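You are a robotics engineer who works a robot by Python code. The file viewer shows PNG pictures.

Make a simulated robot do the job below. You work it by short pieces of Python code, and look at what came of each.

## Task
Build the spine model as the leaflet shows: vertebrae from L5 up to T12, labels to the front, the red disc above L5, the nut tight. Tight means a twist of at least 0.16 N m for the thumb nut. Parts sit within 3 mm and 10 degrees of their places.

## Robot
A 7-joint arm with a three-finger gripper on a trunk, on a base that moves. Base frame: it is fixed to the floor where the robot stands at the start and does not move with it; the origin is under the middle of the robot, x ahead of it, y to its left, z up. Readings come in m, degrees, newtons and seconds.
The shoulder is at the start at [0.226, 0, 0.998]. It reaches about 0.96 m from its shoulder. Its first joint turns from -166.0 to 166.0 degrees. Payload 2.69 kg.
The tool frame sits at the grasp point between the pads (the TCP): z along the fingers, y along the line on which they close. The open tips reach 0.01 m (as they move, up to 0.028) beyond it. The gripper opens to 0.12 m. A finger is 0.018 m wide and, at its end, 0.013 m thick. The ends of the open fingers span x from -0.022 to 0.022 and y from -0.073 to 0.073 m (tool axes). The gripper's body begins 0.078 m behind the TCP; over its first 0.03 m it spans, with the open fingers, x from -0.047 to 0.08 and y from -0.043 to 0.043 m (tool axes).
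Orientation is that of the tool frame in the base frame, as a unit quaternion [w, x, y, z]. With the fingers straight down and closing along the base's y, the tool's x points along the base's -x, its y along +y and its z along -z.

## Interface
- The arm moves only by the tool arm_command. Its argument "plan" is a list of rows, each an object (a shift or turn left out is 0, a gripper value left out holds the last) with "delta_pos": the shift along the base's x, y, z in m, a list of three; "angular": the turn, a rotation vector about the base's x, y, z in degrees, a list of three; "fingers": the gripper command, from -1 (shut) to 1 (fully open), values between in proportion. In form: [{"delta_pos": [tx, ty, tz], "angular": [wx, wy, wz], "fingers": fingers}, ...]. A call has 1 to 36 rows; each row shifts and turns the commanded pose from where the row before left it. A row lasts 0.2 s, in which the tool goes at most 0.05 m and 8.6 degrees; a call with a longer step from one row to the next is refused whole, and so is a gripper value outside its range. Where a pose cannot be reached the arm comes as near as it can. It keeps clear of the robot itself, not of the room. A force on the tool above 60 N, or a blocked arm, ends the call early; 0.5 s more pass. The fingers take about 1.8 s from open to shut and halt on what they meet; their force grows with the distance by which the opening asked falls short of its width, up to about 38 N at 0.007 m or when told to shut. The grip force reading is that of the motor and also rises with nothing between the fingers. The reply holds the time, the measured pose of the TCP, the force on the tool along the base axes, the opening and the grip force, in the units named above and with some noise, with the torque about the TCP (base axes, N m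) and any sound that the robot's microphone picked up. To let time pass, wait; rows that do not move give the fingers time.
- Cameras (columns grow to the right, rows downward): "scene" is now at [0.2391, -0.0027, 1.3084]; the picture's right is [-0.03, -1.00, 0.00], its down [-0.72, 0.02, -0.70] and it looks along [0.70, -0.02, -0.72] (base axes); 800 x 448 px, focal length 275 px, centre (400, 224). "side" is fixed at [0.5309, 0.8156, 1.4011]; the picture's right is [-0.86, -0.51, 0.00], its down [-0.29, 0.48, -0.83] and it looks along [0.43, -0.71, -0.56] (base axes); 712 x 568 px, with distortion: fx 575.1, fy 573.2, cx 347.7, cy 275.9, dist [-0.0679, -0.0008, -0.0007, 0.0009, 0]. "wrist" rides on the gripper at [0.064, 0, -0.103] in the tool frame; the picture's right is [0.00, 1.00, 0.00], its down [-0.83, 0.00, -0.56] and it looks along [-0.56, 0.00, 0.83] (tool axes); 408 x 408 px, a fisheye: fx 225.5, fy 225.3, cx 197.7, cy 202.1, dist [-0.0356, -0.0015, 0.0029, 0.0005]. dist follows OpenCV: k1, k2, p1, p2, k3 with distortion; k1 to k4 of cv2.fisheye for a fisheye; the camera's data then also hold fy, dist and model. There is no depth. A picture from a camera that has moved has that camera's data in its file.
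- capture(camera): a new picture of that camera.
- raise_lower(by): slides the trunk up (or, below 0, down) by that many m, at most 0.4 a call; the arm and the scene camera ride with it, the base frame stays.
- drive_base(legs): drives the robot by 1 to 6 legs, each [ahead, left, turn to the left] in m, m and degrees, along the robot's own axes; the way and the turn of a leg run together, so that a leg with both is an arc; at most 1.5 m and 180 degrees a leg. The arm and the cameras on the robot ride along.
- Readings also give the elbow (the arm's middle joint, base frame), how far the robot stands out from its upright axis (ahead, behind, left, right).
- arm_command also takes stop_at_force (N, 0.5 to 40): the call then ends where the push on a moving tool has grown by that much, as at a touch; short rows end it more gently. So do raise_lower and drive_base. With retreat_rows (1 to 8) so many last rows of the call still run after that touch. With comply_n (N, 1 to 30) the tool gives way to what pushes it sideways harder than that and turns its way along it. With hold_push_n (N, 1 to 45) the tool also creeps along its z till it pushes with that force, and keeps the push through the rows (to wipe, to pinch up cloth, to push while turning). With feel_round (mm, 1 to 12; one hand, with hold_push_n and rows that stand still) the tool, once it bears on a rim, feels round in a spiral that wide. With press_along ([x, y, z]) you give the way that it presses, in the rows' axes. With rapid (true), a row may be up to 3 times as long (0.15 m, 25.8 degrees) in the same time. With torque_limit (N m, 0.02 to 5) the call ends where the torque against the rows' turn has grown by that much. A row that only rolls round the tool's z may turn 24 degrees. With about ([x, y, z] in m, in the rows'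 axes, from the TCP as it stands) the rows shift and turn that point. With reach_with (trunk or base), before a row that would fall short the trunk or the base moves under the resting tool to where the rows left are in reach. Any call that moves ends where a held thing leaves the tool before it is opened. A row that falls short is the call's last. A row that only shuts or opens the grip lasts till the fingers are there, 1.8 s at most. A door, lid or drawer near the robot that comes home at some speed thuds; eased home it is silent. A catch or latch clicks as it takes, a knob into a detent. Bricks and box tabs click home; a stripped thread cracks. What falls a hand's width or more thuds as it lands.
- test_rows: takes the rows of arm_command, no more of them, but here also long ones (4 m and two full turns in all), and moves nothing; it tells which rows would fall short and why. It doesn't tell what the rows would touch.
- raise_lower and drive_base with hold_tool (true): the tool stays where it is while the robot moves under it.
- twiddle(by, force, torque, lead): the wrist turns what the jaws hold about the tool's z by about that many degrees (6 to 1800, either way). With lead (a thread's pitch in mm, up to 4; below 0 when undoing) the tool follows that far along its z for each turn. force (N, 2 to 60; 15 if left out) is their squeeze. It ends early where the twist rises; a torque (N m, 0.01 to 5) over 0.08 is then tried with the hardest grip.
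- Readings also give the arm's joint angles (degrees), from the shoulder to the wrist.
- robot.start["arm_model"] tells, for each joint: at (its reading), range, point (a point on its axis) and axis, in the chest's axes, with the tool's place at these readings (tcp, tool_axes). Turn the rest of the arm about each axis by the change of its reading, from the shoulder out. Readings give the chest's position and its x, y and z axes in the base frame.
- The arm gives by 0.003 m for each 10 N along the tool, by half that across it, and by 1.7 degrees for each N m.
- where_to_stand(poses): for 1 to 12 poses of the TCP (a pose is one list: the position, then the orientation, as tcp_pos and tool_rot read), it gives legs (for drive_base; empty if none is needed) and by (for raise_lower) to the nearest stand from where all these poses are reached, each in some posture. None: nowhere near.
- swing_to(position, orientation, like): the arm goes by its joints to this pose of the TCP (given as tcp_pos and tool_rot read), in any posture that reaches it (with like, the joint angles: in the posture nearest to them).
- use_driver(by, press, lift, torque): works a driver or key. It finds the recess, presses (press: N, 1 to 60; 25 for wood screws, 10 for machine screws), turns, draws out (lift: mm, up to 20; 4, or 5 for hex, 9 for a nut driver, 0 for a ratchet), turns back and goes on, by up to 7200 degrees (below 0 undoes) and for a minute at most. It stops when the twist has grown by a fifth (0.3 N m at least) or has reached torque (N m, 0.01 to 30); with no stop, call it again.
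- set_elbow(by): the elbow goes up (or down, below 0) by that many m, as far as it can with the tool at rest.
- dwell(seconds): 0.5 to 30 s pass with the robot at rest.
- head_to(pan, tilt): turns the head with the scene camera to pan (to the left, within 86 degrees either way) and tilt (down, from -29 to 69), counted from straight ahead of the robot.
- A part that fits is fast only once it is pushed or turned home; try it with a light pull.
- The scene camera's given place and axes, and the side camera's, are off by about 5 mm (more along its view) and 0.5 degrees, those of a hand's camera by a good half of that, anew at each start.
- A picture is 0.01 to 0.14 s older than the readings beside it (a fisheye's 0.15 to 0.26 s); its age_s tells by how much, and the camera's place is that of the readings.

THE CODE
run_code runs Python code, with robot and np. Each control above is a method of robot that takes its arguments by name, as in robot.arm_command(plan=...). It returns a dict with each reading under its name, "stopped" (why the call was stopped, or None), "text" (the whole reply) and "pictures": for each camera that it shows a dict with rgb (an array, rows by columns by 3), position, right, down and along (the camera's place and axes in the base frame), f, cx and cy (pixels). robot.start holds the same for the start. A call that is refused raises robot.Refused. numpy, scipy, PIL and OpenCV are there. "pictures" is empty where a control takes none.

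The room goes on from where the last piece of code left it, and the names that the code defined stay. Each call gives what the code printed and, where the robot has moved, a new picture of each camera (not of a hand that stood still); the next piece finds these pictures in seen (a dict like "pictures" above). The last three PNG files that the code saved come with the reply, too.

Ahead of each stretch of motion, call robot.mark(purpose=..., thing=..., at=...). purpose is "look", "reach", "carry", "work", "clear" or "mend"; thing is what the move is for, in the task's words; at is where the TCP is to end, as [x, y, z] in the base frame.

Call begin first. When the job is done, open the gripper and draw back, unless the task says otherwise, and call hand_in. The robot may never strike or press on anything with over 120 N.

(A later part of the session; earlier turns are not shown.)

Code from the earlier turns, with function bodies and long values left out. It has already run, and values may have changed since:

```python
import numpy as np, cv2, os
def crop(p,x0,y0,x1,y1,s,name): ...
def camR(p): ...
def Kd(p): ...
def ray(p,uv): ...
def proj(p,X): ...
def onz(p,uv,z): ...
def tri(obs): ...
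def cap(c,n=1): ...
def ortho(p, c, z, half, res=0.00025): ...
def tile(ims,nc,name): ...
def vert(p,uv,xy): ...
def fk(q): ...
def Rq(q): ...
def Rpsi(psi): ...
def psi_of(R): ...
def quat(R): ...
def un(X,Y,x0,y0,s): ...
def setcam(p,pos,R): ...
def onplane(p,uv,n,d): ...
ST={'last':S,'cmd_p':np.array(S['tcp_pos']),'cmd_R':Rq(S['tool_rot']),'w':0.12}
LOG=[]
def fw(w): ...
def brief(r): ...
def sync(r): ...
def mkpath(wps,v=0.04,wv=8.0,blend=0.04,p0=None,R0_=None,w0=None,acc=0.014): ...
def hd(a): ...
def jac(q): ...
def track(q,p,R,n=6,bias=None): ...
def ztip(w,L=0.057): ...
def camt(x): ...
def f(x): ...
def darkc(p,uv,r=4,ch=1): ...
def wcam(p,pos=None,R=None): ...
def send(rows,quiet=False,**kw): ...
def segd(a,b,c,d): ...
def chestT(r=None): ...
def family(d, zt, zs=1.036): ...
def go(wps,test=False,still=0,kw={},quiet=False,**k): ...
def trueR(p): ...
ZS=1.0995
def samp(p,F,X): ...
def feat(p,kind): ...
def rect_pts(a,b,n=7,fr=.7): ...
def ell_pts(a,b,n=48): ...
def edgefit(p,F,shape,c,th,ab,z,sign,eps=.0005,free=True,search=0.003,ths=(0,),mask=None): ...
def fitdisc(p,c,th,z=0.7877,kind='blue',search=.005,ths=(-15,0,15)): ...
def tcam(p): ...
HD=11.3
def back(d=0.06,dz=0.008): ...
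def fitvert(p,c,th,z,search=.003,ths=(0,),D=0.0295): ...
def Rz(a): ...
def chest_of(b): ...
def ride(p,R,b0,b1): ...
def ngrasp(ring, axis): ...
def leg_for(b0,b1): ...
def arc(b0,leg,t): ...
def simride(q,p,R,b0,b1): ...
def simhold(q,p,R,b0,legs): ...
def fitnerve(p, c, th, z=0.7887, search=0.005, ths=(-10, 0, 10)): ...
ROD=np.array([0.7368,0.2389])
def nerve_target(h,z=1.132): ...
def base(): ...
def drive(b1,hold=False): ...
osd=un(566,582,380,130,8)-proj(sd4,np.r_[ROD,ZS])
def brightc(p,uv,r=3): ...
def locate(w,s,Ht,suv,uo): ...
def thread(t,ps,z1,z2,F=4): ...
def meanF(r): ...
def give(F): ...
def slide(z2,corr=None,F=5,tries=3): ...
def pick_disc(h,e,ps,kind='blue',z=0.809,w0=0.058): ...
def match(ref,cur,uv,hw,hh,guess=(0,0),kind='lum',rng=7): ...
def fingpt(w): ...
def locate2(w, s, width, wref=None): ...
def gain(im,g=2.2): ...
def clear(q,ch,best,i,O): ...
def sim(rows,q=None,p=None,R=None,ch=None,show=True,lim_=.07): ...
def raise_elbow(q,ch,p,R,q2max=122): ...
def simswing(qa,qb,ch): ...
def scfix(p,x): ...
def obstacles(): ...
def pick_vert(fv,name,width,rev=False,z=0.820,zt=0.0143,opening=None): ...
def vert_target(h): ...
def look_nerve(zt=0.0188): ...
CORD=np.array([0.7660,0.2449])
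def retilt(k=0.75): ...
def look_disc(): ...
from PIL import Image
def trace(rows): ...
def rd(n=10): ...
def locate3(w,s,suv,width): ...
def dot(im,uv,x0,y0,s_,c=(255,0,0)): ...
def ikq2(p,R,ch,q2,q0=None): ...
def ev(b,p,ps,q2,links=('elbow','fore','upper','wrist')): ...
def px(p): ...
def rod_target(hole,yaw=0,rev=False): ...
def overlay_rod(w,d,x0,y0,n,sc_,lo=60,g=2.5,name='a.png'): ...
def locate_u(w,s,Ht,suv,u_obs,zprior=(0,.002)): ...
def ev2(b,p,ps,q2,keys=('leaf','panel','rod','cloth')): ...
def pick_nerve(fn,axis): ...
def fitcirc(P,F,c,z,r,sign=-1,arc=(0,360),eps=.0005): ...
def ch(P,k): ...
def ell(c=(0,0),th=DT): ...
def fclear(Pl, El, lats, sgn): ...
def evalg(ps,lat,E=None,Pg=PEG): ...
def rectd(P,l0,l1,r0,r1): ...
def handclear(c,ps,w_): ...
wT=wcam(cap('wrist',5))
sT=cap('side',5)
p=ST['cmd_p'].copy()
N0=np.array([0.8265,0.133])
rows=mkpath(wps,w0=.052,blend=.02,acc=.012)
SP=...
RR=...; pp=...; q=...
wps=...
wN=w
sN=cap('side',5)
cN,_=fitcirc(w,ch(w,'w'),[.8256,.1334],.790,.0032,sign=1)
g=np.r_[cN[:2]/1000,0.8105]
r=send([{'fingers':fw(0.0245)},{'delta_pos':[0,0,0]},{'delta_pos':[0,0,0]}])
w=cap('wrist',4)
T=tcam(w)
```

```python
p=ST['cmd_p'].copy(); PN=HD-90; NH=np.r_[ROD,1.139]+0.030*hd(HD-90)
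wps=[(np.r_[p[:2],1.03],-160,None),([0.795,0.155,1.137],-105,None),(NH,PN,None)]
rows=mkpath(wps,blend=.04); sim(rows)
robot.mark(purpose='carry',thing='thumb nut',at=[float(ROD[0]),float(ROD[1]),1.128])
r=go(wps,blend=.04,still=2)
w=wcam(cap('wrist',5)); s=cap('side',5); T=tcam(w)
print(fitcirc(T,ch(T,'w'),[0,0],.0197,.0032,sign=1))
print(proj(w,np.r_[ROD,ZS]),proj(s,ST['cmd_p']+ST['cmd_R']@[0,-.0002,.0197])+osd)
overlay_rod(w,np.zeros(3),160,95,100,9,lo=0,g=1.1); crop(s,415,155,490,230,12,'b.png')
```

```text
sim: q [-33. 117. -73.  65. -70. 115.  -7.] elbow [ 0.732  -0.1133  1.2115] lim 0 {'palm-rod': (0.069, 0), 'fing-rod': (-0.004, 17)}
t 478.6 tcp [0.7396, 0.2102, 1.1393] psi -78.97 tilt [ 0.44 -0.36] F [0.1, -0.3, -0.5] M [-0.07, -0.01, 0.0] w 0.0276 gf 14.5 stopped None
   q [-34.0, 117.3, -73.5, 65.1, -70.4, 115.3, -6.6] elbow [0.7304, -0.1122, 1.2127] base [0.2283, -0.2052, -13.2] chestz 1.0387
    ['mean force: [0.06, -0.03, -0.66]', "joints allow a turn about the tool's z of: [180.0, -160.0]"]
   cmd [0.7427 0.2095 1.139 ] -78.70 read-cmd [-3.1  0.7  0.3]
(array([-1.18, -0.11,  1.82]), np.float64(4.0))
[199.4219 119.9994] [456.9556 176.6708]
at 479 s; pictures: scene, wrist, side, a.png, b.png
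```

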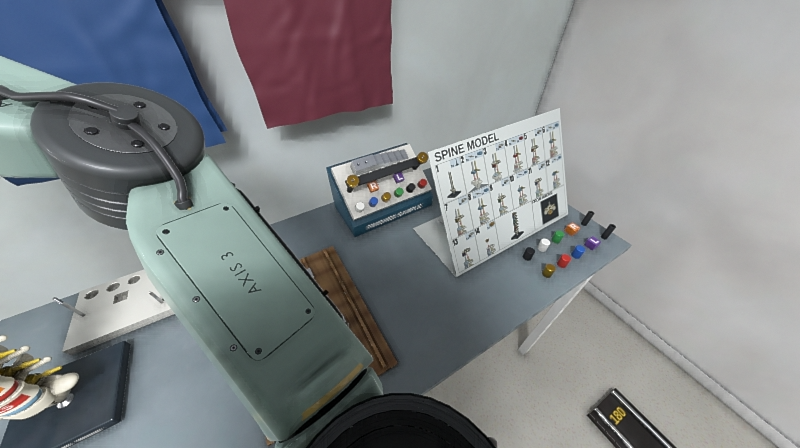

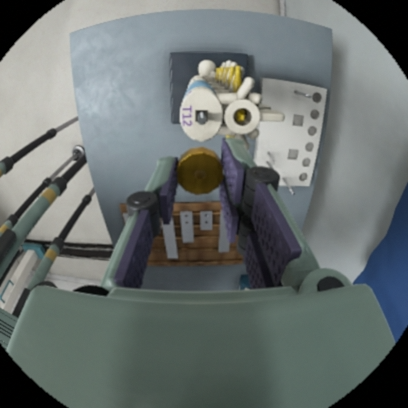

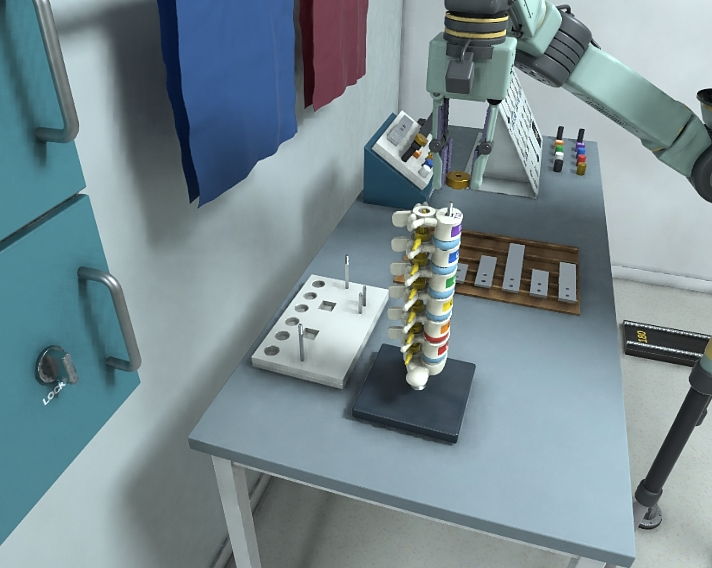

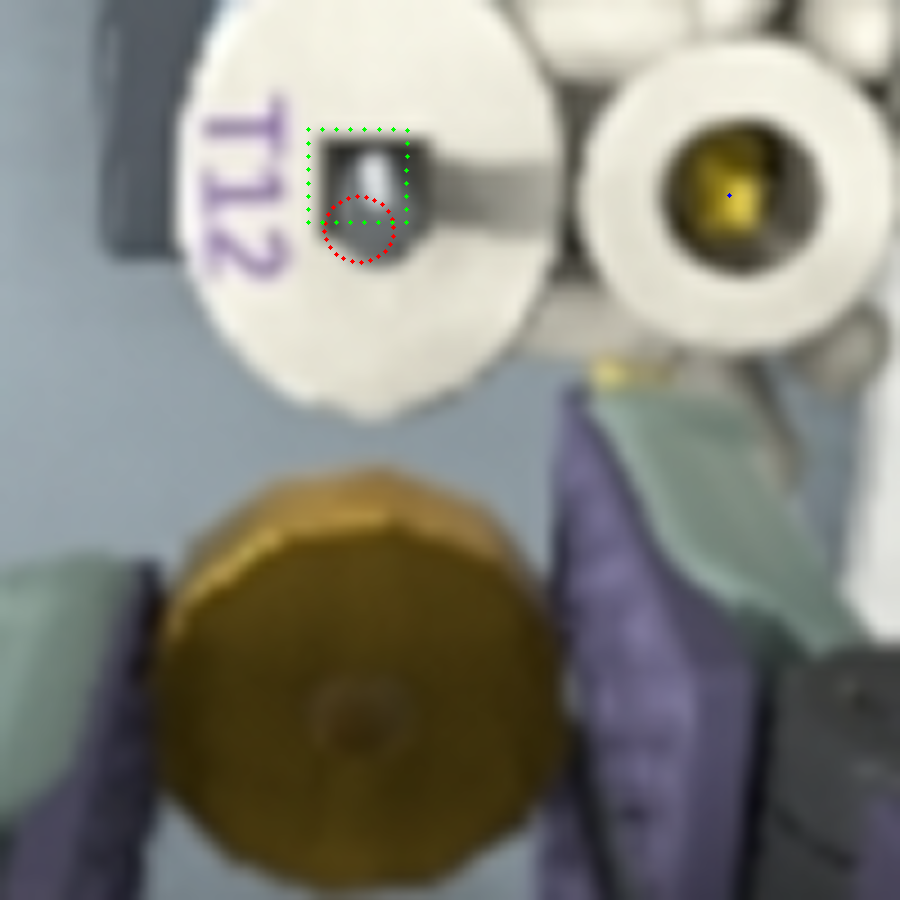

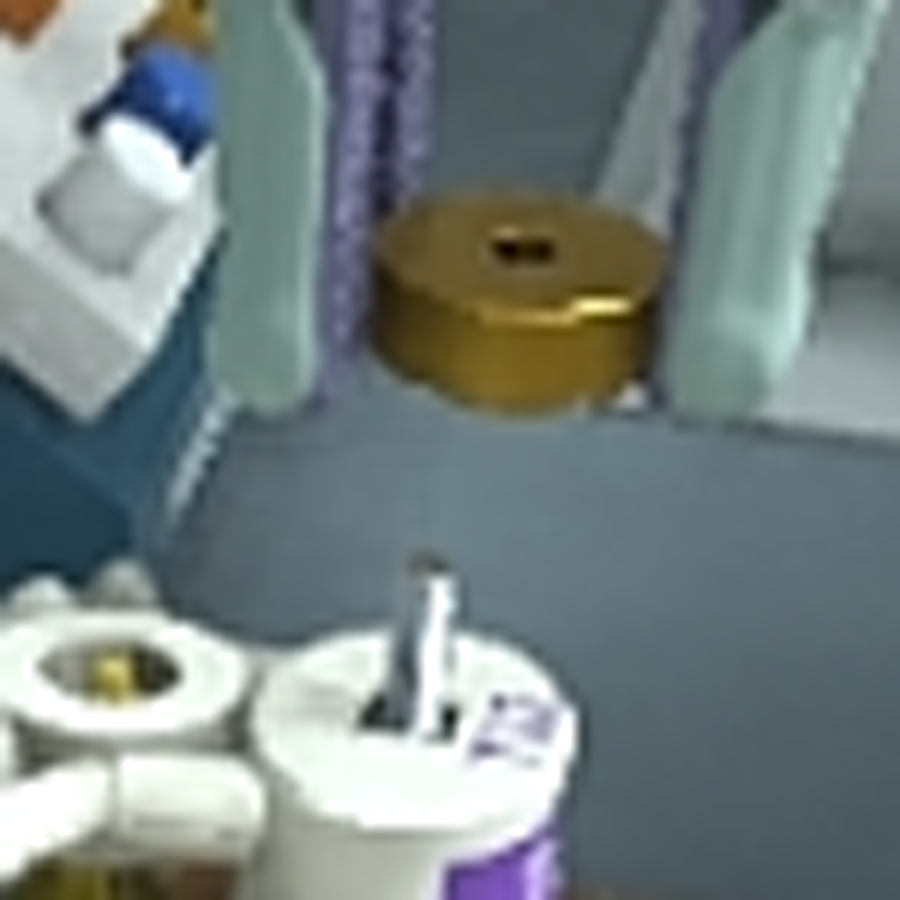

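```python
for zt,x in((.018,.00085),(.0197,0),(.0215,-.0009)):
    Ht=np.array([x,-.00016,zt]); dd=locate(w,s,Ht,np.array([201.2,120.3]),np.array([458.0,175.25])); print(zt,'target old frame',np.r_[ROD,ZS]-Rpsi(PN)@(Ht+[0,0,.01])-dd)
fT=fitvert(w,ROD,HD,1.0835,D=.03); print(fT)
```

```text
offset mm [-1.2399  0.1512  0.8295] res [ 0.0305 -0.0057 -0.0575 -0.0031]
0.018 target old frame [0.7384 0.2379 1.1267]
offset mm [-1.3075  0.4884  2.3061] res [-0.0024 -0.002   0.0012  0.0058]
0.0197 target old frame [0.7383 0.2384 1.1269]
offset mm [-1.3784  0.8456  3.8696] res [-0.0375  0.0019  0.0626  0.0151]
0.0215 target old frame [0.7382 0.239  1.1271]
{'c': array([0.7383, 0.2381]), 'o': array([0.7672, 0.2449]), 'th': np.float64(13.092627448105052), 'ths': np.float64(9.901644226395424), 'D': np.float64(0.029663257234080607), 'ab': array([0.0044, 0.0052]), 'r': array([0.0066, 0.0067]), 'sc': (np.float64(5.930000090096533), np.float64(7.378198576984029))}
at 479 s; pictures: none, as the robot has not moved
```

```python
w=cap('wrist',6); s=cap('side',6); sc=cap('scene',4)
crop(w,0,0,408,408,2.5,'w.png'); crop(s,380,120,520,300,6,'s.png'); crop(sc,200,50,500,300,3,'sc.png')
```

```text
at 479 s; pictures: w.png, s.png, sc.png
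```

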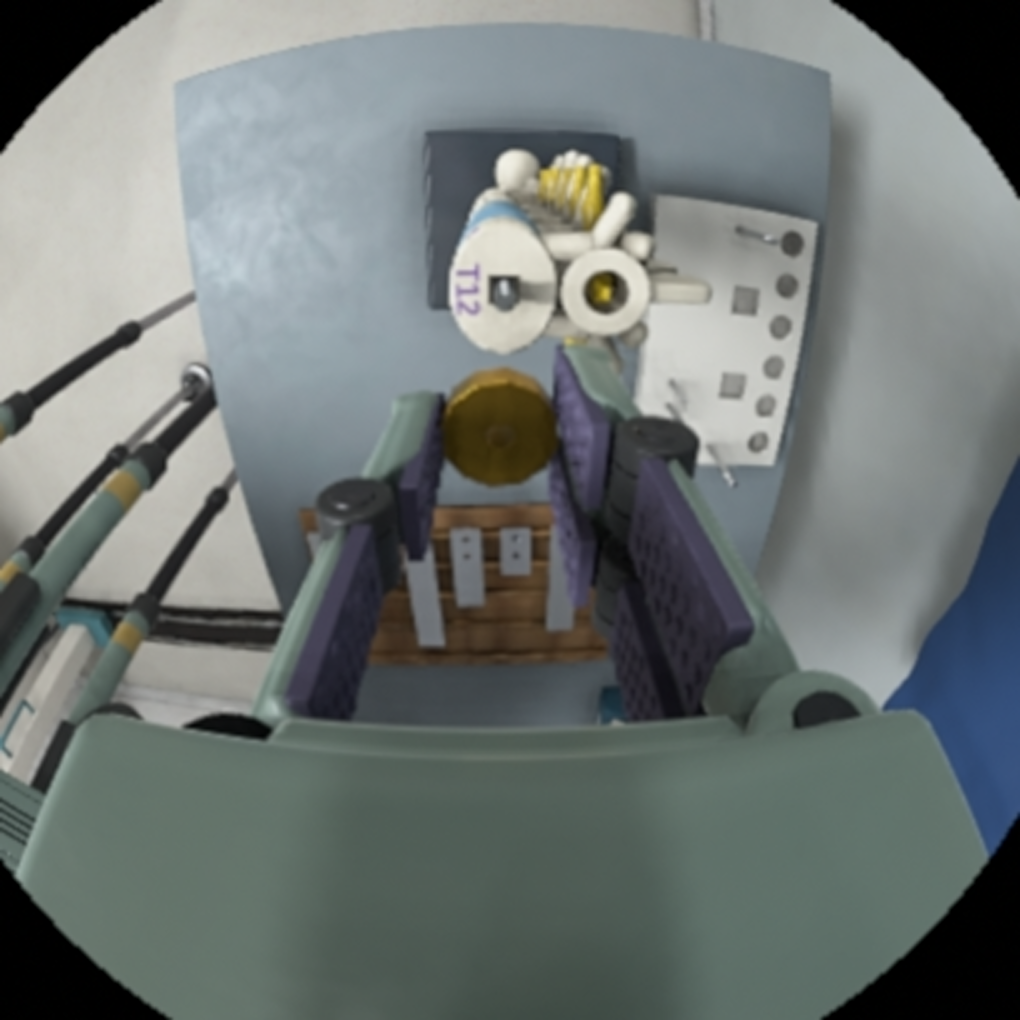

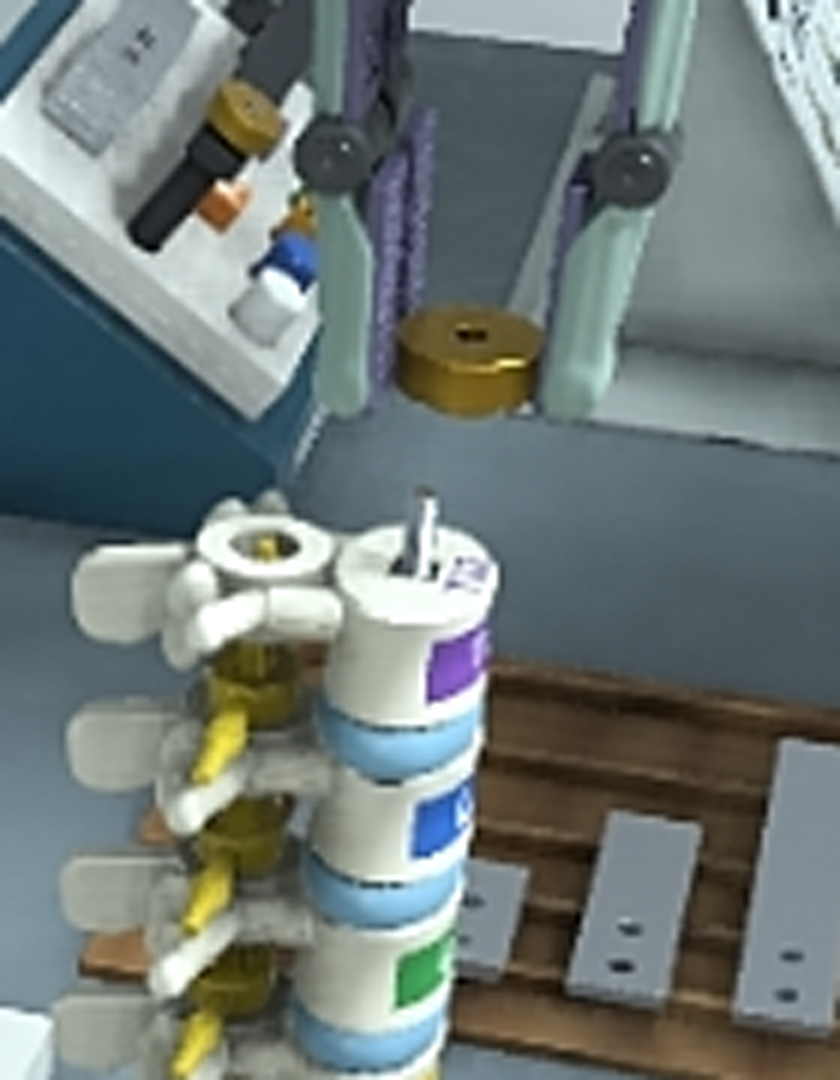

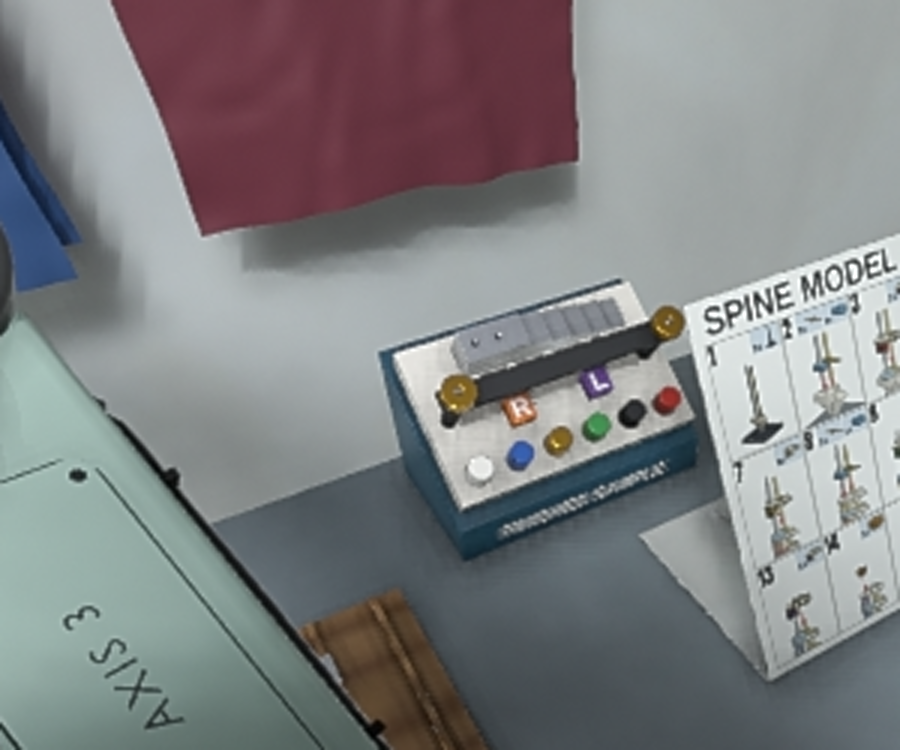

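```python
W=wcam(w)
Ht=np.array([0,-0.00016,0.0197])
d1=locate(W,s,Ht,np.array([202.1,117.4]),np.array([458.25,175.4]))
overlay_rod(W,np.array([-0.0013,0.0005,0.0023]),175,90,80,12,lo=30,g=1.3,name='a.png')
overlay_rod(W,d1,175,90,80,12,lo=30,g=1.3,name='b.png')
crop(s,435,165,475,225,18,'c.png')
print(proj(s,np.r_[ROD,ZS])+osd)
```

```text
offset mm [-1.2918 -1.7958  1.1987] res [-0.2014  0.0302  0.3608  0.0372]
[450.3125 202.3125]
at 479 s; pictures: a.png, b.png, c.png
```

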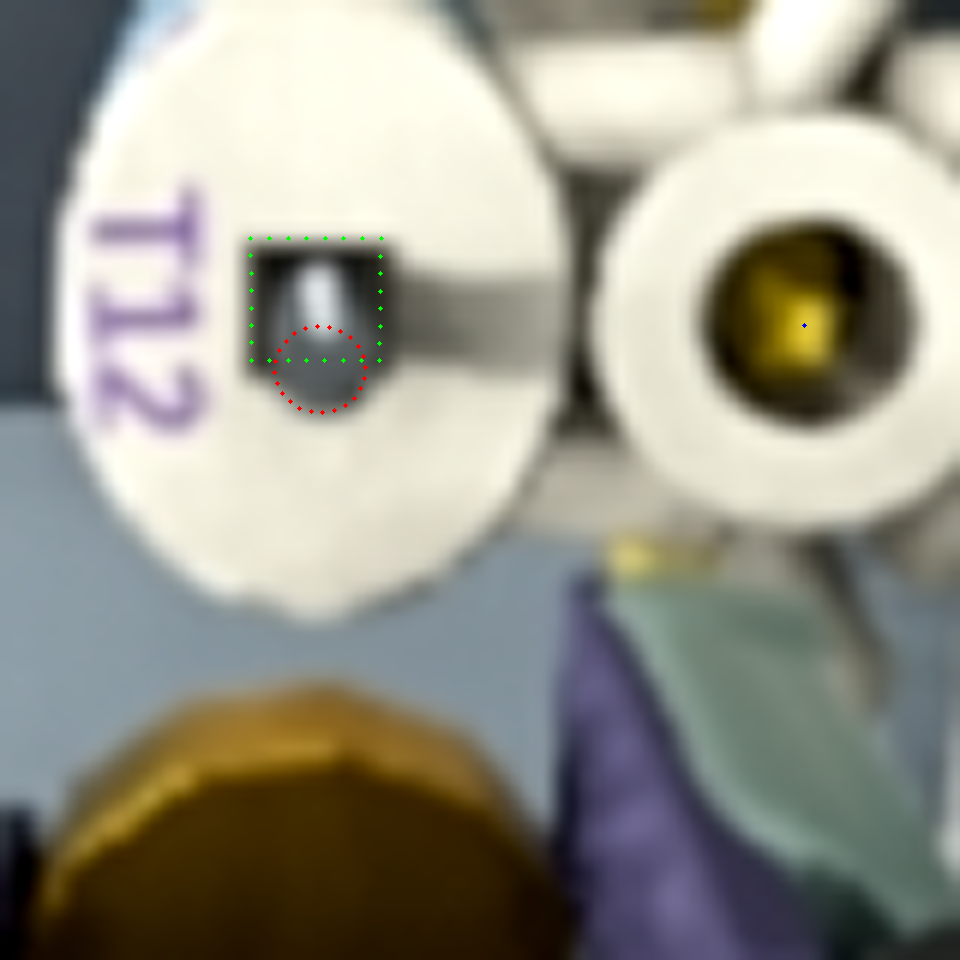

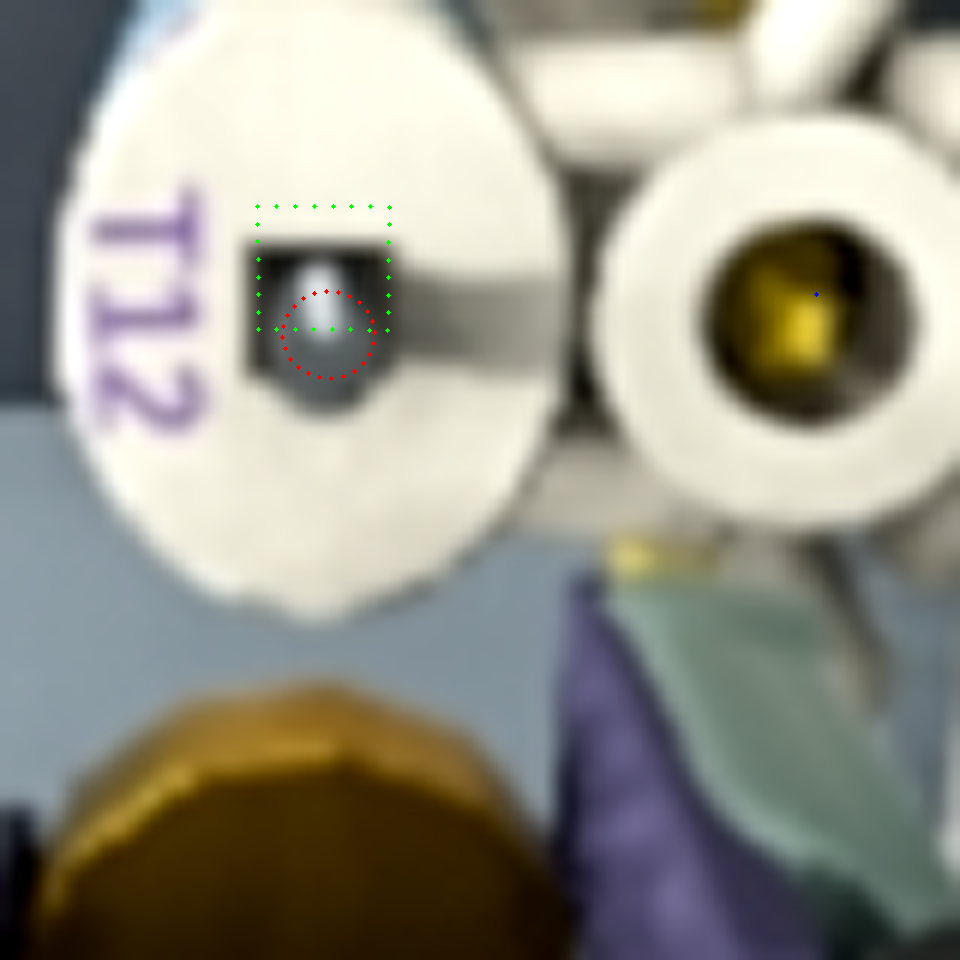

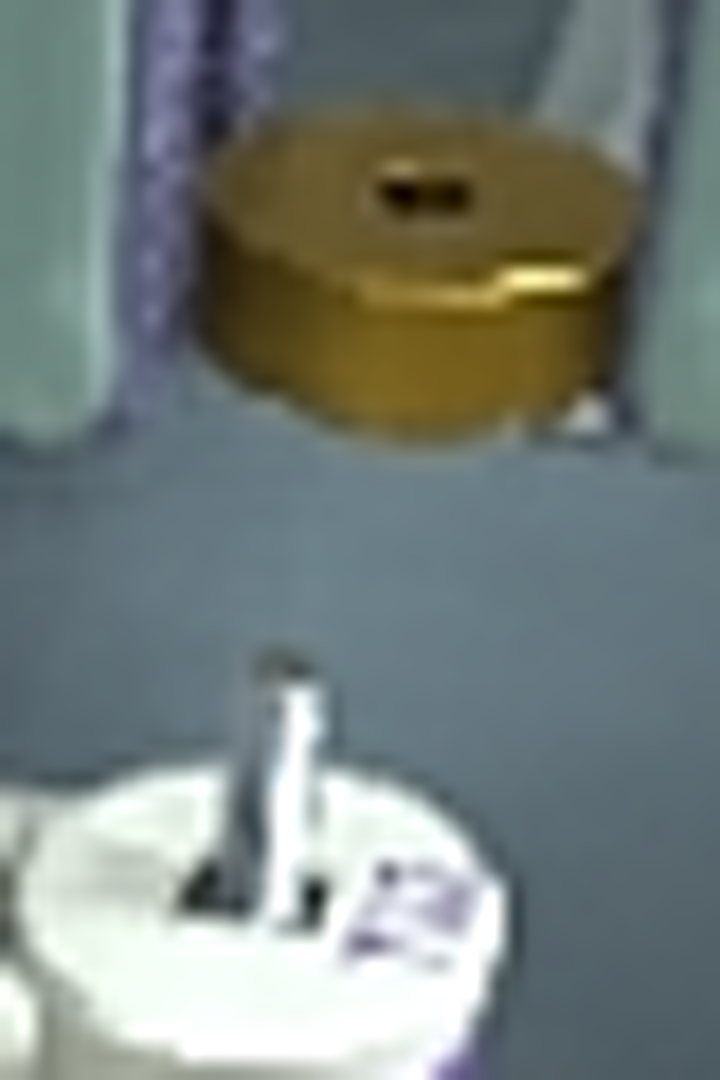

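```python
ST['cmd_p']=ST['cmd_p']+np.array([-0.0013,0.0005,0.0023])
tN=np.array([0.7370,0.2389])
robot.mark(purpose='carry',thing='thumb nut',at=[0.737,0.2389,1.128])
r=go([([tN[0]+.0005,tN[1]-.003,1.139],PN,None),([tN[0],tN[1],1.133],PN,None)],v=0.012,blend=.01,acc=.005,still=2)
w=cap('wrist',6); s=cap('side',6)
crop(s,430,165,475,225,18,'c.png'); crop(w,150,110,250,210,9,'w.png')
W=wcam(w)
print(proj(s,W['tp']+W['tR']@Ht)+osd)
```

```text
t 480.0 tcp [0.7371, 0.2406, 1.1307] psi -79.04 tilt [ 0.44 -0.36] F [-0.2, 0.1, -0.5] M [0.01, -0.03, -0.01] w 0.0276 gf 14.5 stopped None
   q [-39.2, 116.8, -76.2, 59.6, -72.4, 114.7, -8.2] elbow [0.7161, -0.0838, 1.2095] base [0.2283, -0.2052, -13.2] chestz 1.0387
    ['mean force: [-0.78, -0.14, -0.6]', "joints allow a turn about the tool's z of: [180.0, -160.0]"]
   cmd [0.737  0.2389 1.133 ] -78.70 read-cmd [ 0.1  1.7 -2.3]
[451.4411 191.5428]
at 480 s; pictures: scene, wrist, side, c.png, w.png
```

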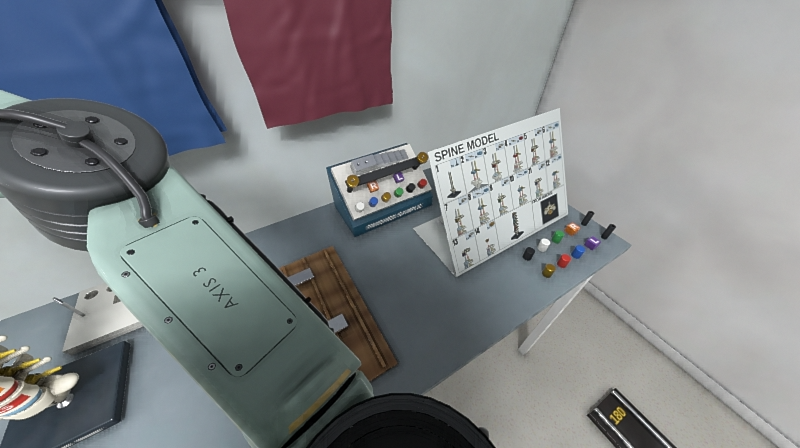

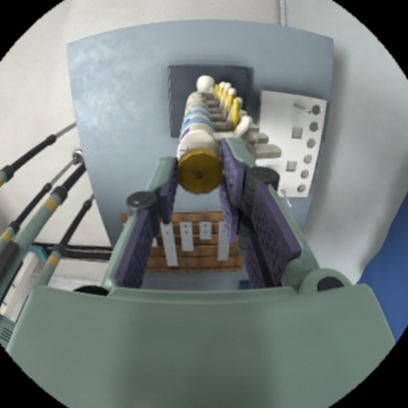

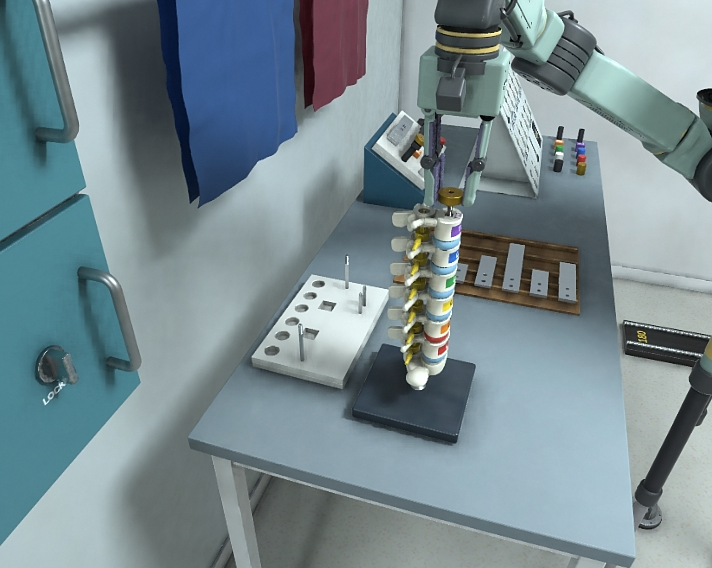

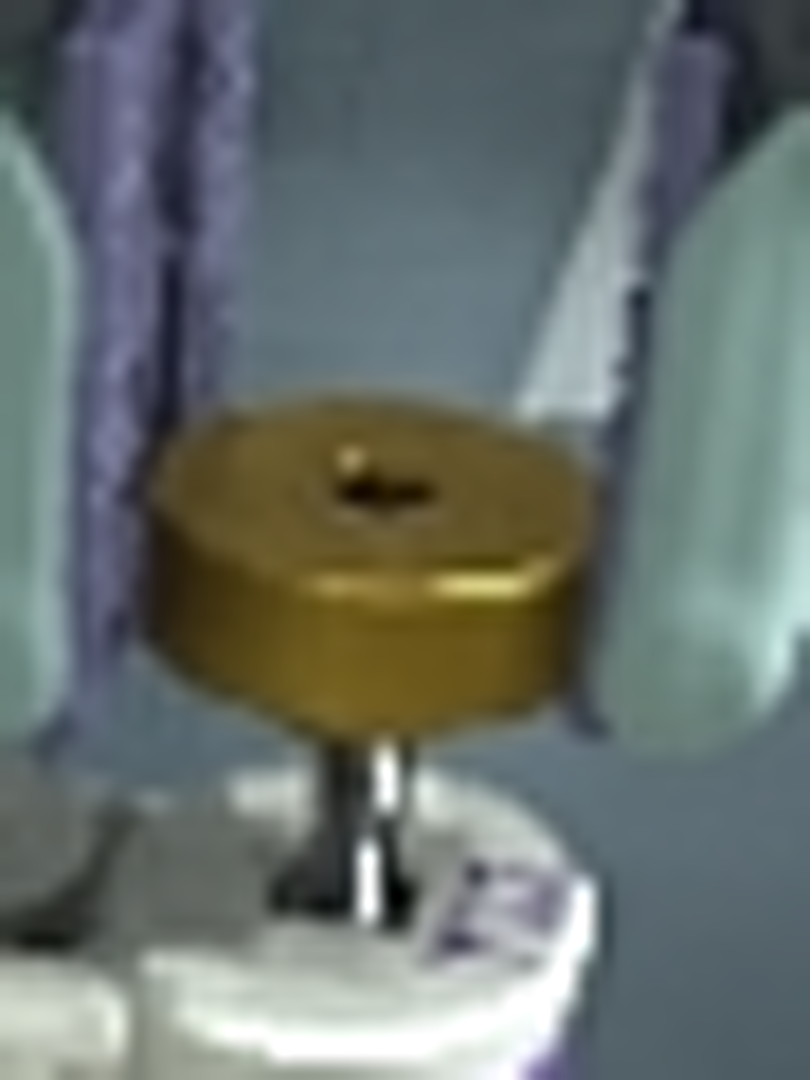

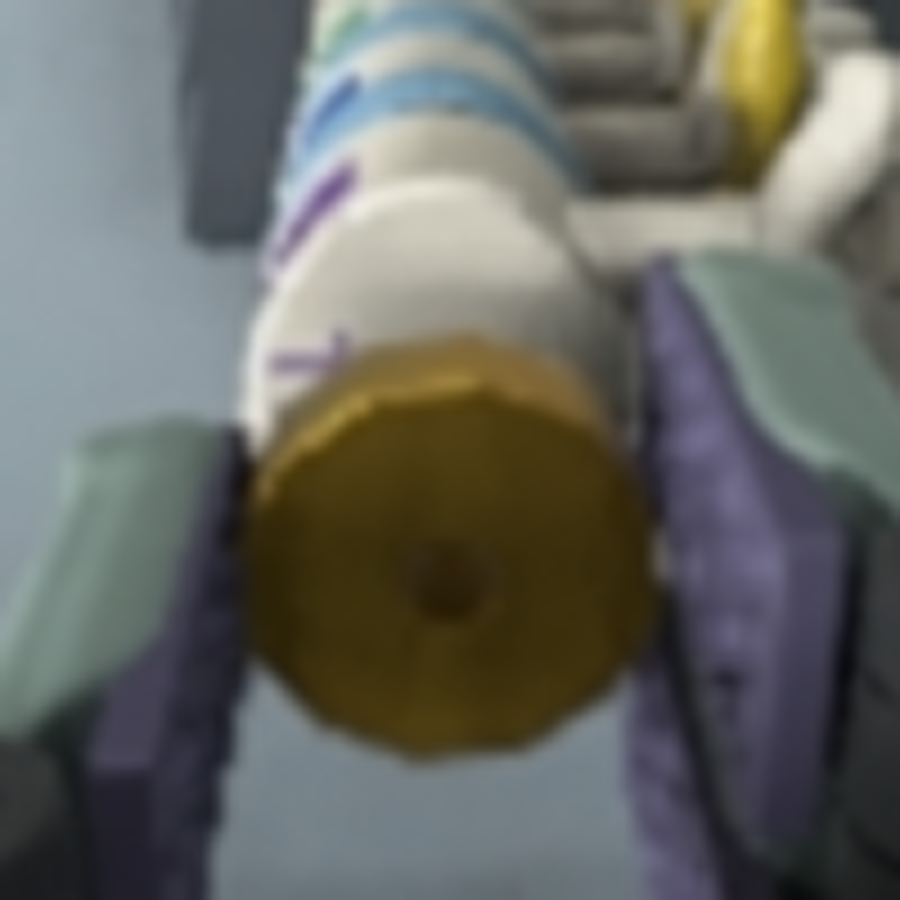

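```python
w=cap('wrist',10); s=cap('side',12); W=wcam(w)
x0,y0,S=430,175,18
im=cv2.resize(s['rgb'][y0:y0+50,x0:x0+45],None,fx=S,fy=S,interpolation=cv2.INTER_CUBIC)
c=W['tp']+W['tR']@Ht
for a_ in np.arange(0,360,10):
    dot(im,proj(s,c+.0145*hd(a_))+osd,x0,y0,S)
    dot(im,proj(s,c+.0145*hd(a_)-[0,0,.01])+osd,x0,y0,S,(0,255,255))
for a_ in np.arange(0,360,30): dot(im,proj(s,c+.003*hd(a_))+osd,x0,y0,S)
for z in np.arange(1.083,1.116,.002):
    dot(im,proj(s,np.r_[ROD,z])+osd,x0,y0,S,(0,255,0))
Image.fromarray(im).save('c.png')
rs=[robot.capture(camera='side') for i in range(15)]
print(rs[0].keys())
try: print(np.mean([q['tcp_pos'] for q in rs],0),np.std([q['tcp_pos'] for q in rs],0))
except Exception as e: print(e)
print(np.mean(w['all'],0),np.std(w['all'],0),W['position'])
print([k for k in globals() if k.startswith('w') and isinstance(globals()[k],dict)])
```

```text
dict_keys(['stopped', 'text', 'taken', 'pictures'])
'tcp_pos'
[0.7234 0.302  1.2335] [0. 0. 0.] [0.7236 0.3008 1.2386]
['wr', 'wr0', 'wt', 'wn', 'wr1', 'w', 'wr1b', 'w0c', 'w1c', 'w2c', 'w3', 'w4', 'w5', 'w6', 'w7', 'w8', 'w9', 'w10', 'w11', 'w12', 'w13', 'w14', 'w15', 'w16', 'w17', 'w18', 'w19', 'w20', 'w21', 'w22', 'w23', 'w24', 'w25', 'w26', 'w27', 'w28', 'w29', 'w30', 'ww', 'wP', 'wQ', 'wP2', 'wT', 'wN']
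at 480 s; pictures: c.png
```

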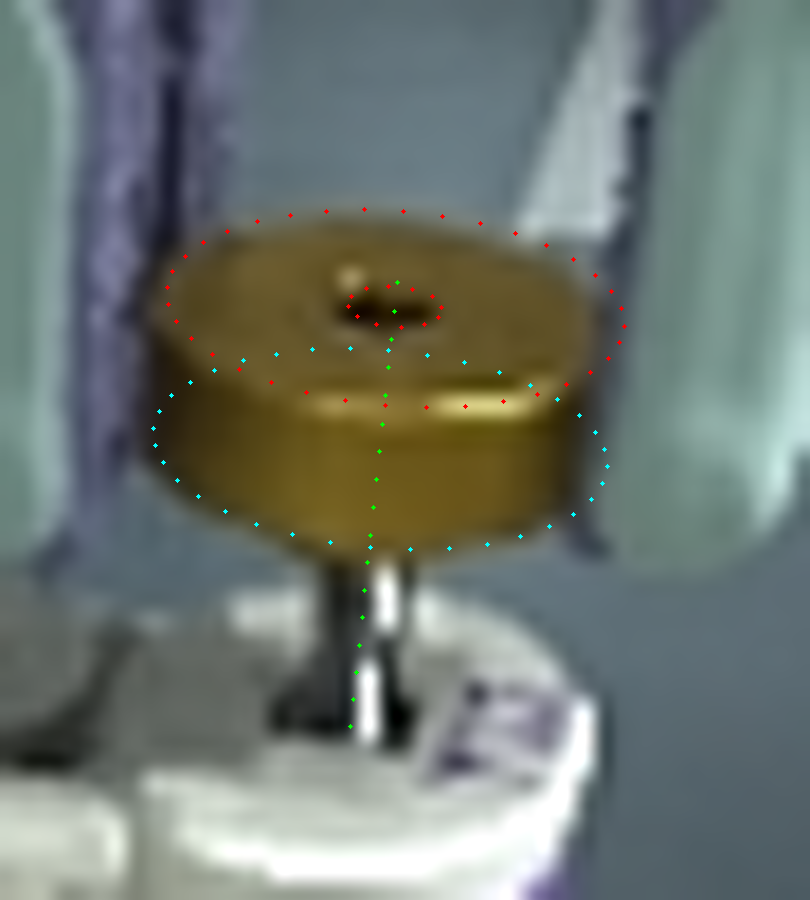

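```python
p_prev=np.array([0.7427,0.2095,1.139])+np.array([-0.0013,0.0005,0.0023])
print(wN.get('tp'))
WN=wcam(wN,pos=p_prev,R=ST['cmd_R'])
A=ortho(WN,ROD+[0.008,0.01],1.084,0.04,res=0.0001); B=ortho(W,ROD+[0.008,0.01],1.084,0.04,res=0.0001)
def grid(im):
    im=im.copy()
    for k in range(0,800,50): im[k,::4]=(255,0,0); im[::4,k]=(255,0,0)
    return im
tile([grid(A),grid(B)],2,'a.png')
M=np.stack([cv2.cvtColor(A,cv2.COLOR_RGB2GRAY),cv2.cvtColor(B,cv2.COLOR_RGB2GRAY),cv2.cvtColor(B,cv2.COLOR_RGB2GRAY)],-1)
Image.fromarray(M).save('b.png')
```

```text
[0.8265 0.133  0.868 ]
at 480 s; pictures: a.png, b.png
```

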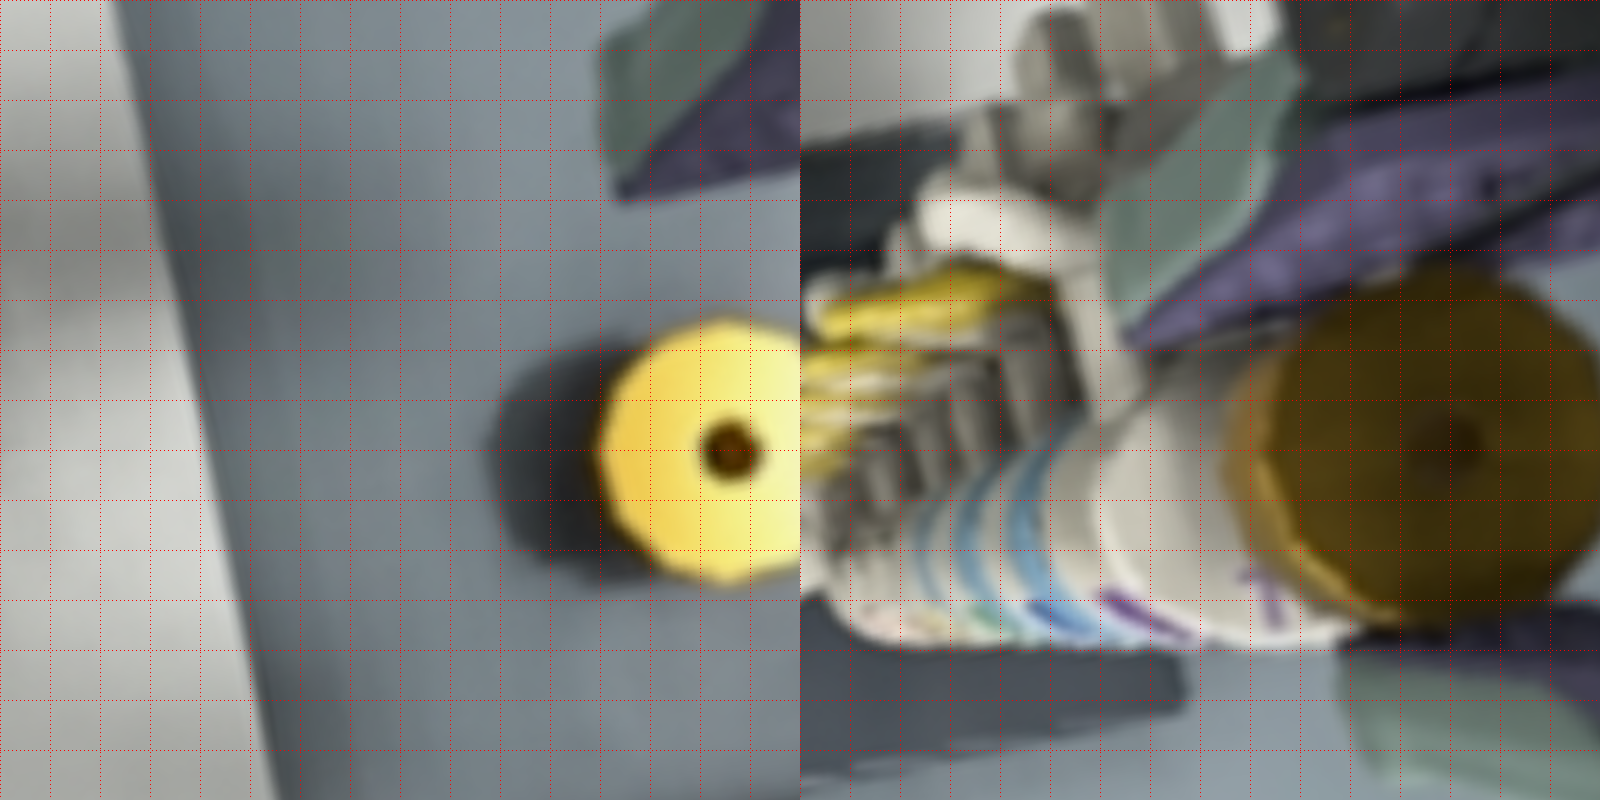

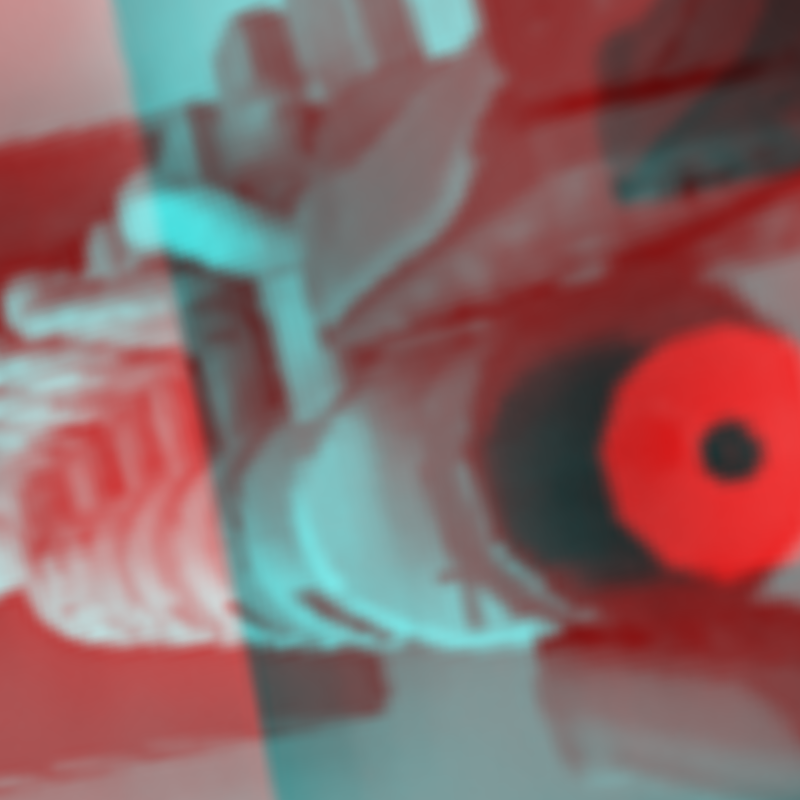

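```python
for k,v in list(globals().items()):
    if isinstance(v,dict) and v.get('model')=='fisheye' and 'tp' in v and v['tp'][2]>1.1: print(k,v['tp'],round(psi_of(v['tR']),1))
for r_,p_,R_ in LOG[-3:]: print(r_['time'],p_,list(r_['pictures'].keys()))
```

```text
w4 [0.7704 0.2223 1.135 ] -88.1
w8 [0.7169 0.2353 1.1412] 11.3
T [0.7427 0.2095 1.139 ] -78.7
w12 [0.7354 0.2391 1.1478] 11.3
w17 [0.771 0.218 1.132] -87.7
w21 [0.7169 0.2353 1.1412] 11.3
w26 [0.7467 0.1929 1.1513] -168.9
w28 [0.7708 0.2183 1.132 ] -89.6
w30 [0.7169 0.2353 1.1412] 11.3
ww [0.7719 0.1948 1.148 ] 12.2
W [0.737  0.2389 1.133 ] -78.7
WN [0.7414 0.21   1.1413] -78.7
474.3 [0.8257 0.1334 0.8105] []
478.6 [0.7427 0.2095 1.139 ] []
480.0 [0.737  0.2389 1.133 ] []
at 480 s; pictures: none, as the robot has not moved
```

```python
WN=wcam(T,pos=p_prev,R=ST['cmd_R'])
A=ortho(WN,ROD+[0.008,0.01],1.084,0.04,res=0.0001); B=ortho(W,ROD+[0.008,0.01],1.084,0.04,res=0.0001)
tile([grid(A),grid(B)],2,'a.png')
M=np.stack([cv2.cvtColor(A,cv2.COLOR_RGB2GRAY),cv2.cvtColor(B,cv2.COLOR_RGB2GRAY),cv2.cvtColor(B,cv2.COLOR_RGB2GRAY)],-1)
Image.fromarray(M).save('b.png')
```

```text
at 480 s; pictures: a.png, b.png
```

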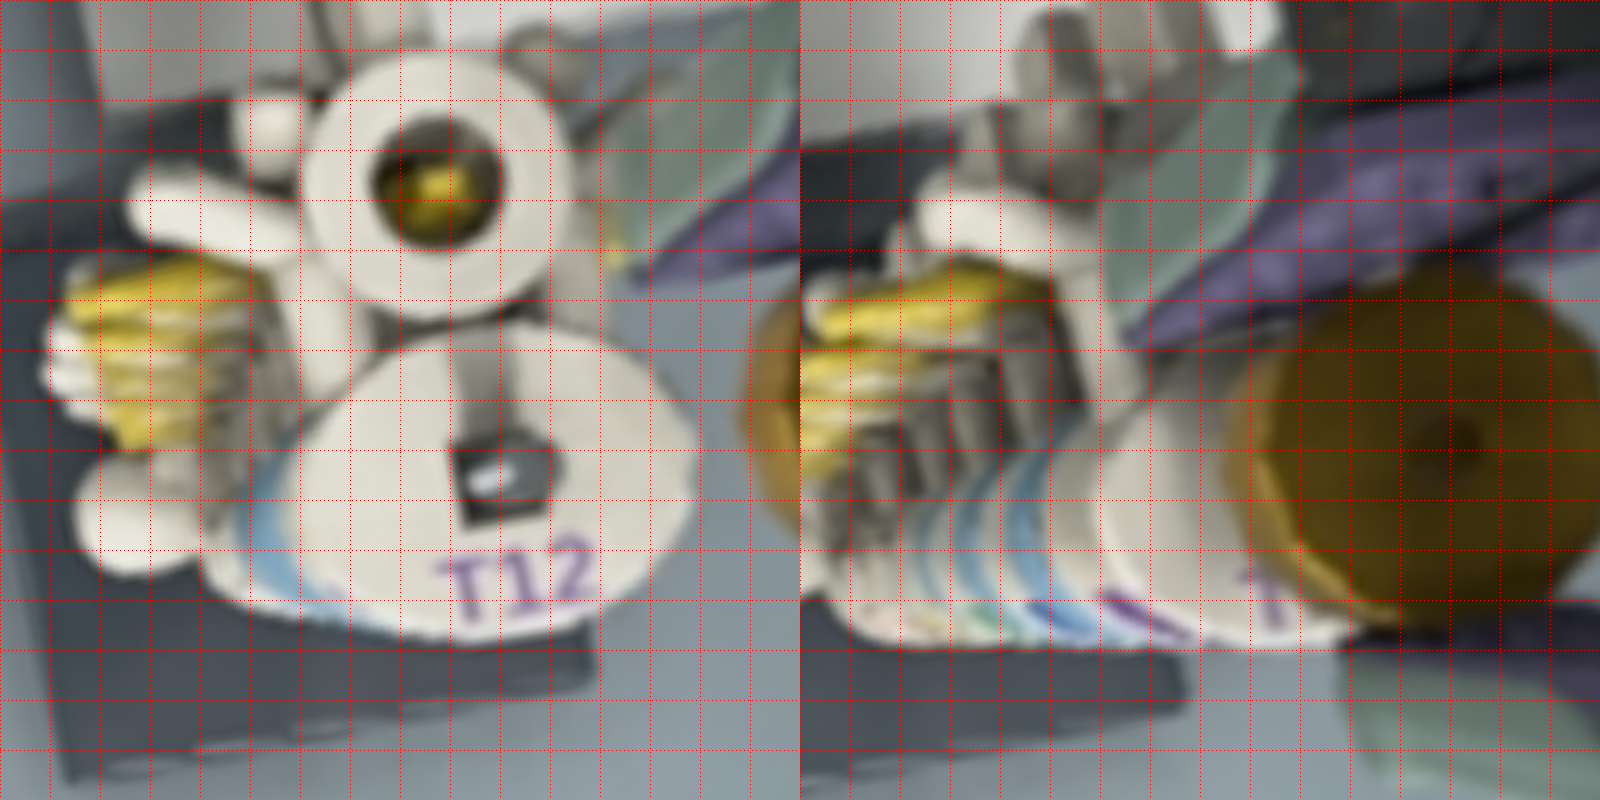

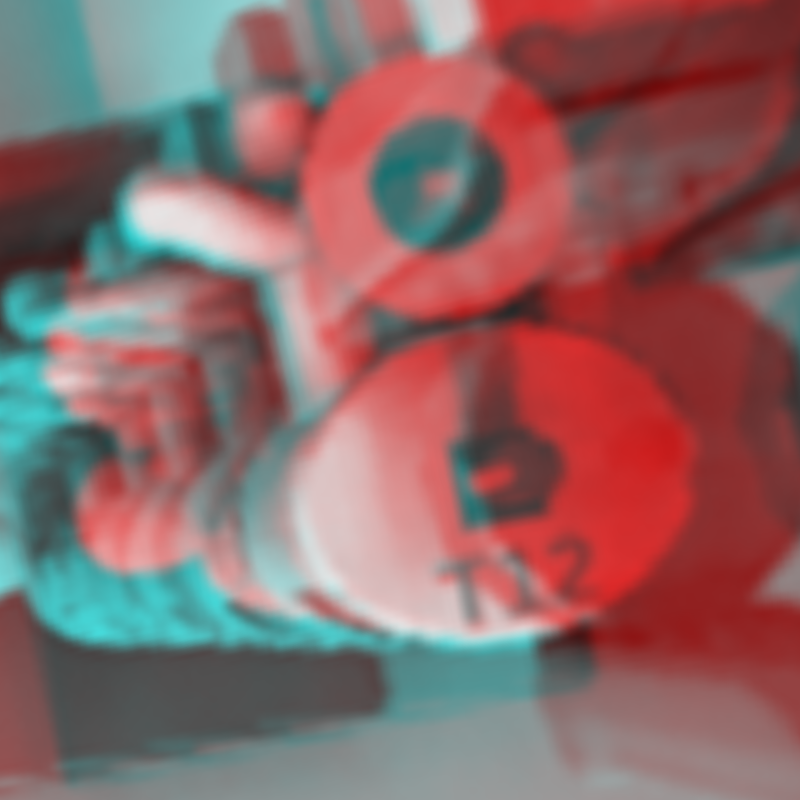

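```python
tN=np.array([0.7363,0.2385])
robot.mark(purpose='carry',thing='thumb nut',at=[0.7363,0.2385,1.126])
r=go([([tN[0],tN[1],1.1315],PN,None),([tN[0],tN[1],1.122],PN,None)],v=0.002,blend=.001,acc=.002,still=2,kw=dict(stop_at_force=3.5))
w=cap('wrist',6); s=cap('side',8)
def nutpic(s,name='c.png',zt=None):
    x0,y0,S=425,175,16
    im=cv2.resize(s['rgb'][y0:y0+55,x0:x0+55],None,fx=S,fy=S,interpolation=cv2.INTER_CUBIC)
    for z in np.arange(1.084,1.116,.002): dot(im,proj(s,np.r_[ROD,z])+osd,x0,y0,S,(0,255,0))
    if zt is not None:
        for a_ in np.arange(0,360,10):
            dot(im,proj(s,np.r_[ROD,zt]+.0145*hd(a_))+osd,x0,y0,S)
            dot(im,proj(s,np.r_[ROD,zt-.01]+.0145*hd(a_))+osd,x0,y0,S,(0,255,255))
    Image.fromarray(im).save(name)
nutpic(s,zt=ST['cmd_p'][2]-.0197); crop(w,150,110,250,210,9,'w.png')
```

```text
t 481.9 tcp [0.7359, 0.2378, 1.1216] psi -79.04 tilt [ 0.46 -0.53] F [1.3, -0.6, 0.0] M [0.01, -0.01, 0.02] w 0.0276 gf 14.5 stopped stopped in row 7: the force on the tool changed by as much as was asked; the commanded pose now lies on the row's line, as far along as the tool got
   q [-38.3, 116.0, -76.3, 61.6, -72.4, 113.8, -7.3] elbow [0.7227, -0.0873, 1.2042] base [0.2283, -0.2052, -13.2] chestz 1.0386
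    ["joints allow a turn about the tool's z of: [180.0, -160.0]", "stopped in row 7: the force on the tool changed by as much as was asked; the commanded pose now lies on the row's line, as far along as the tool got"]
   cmd [0.7363 0.2385 1.1239] -78.70 read-cmd [-0.4 -0.7 -2.3]
at 482 s; pictures: scene, wrist, side, c.png, w.png
```

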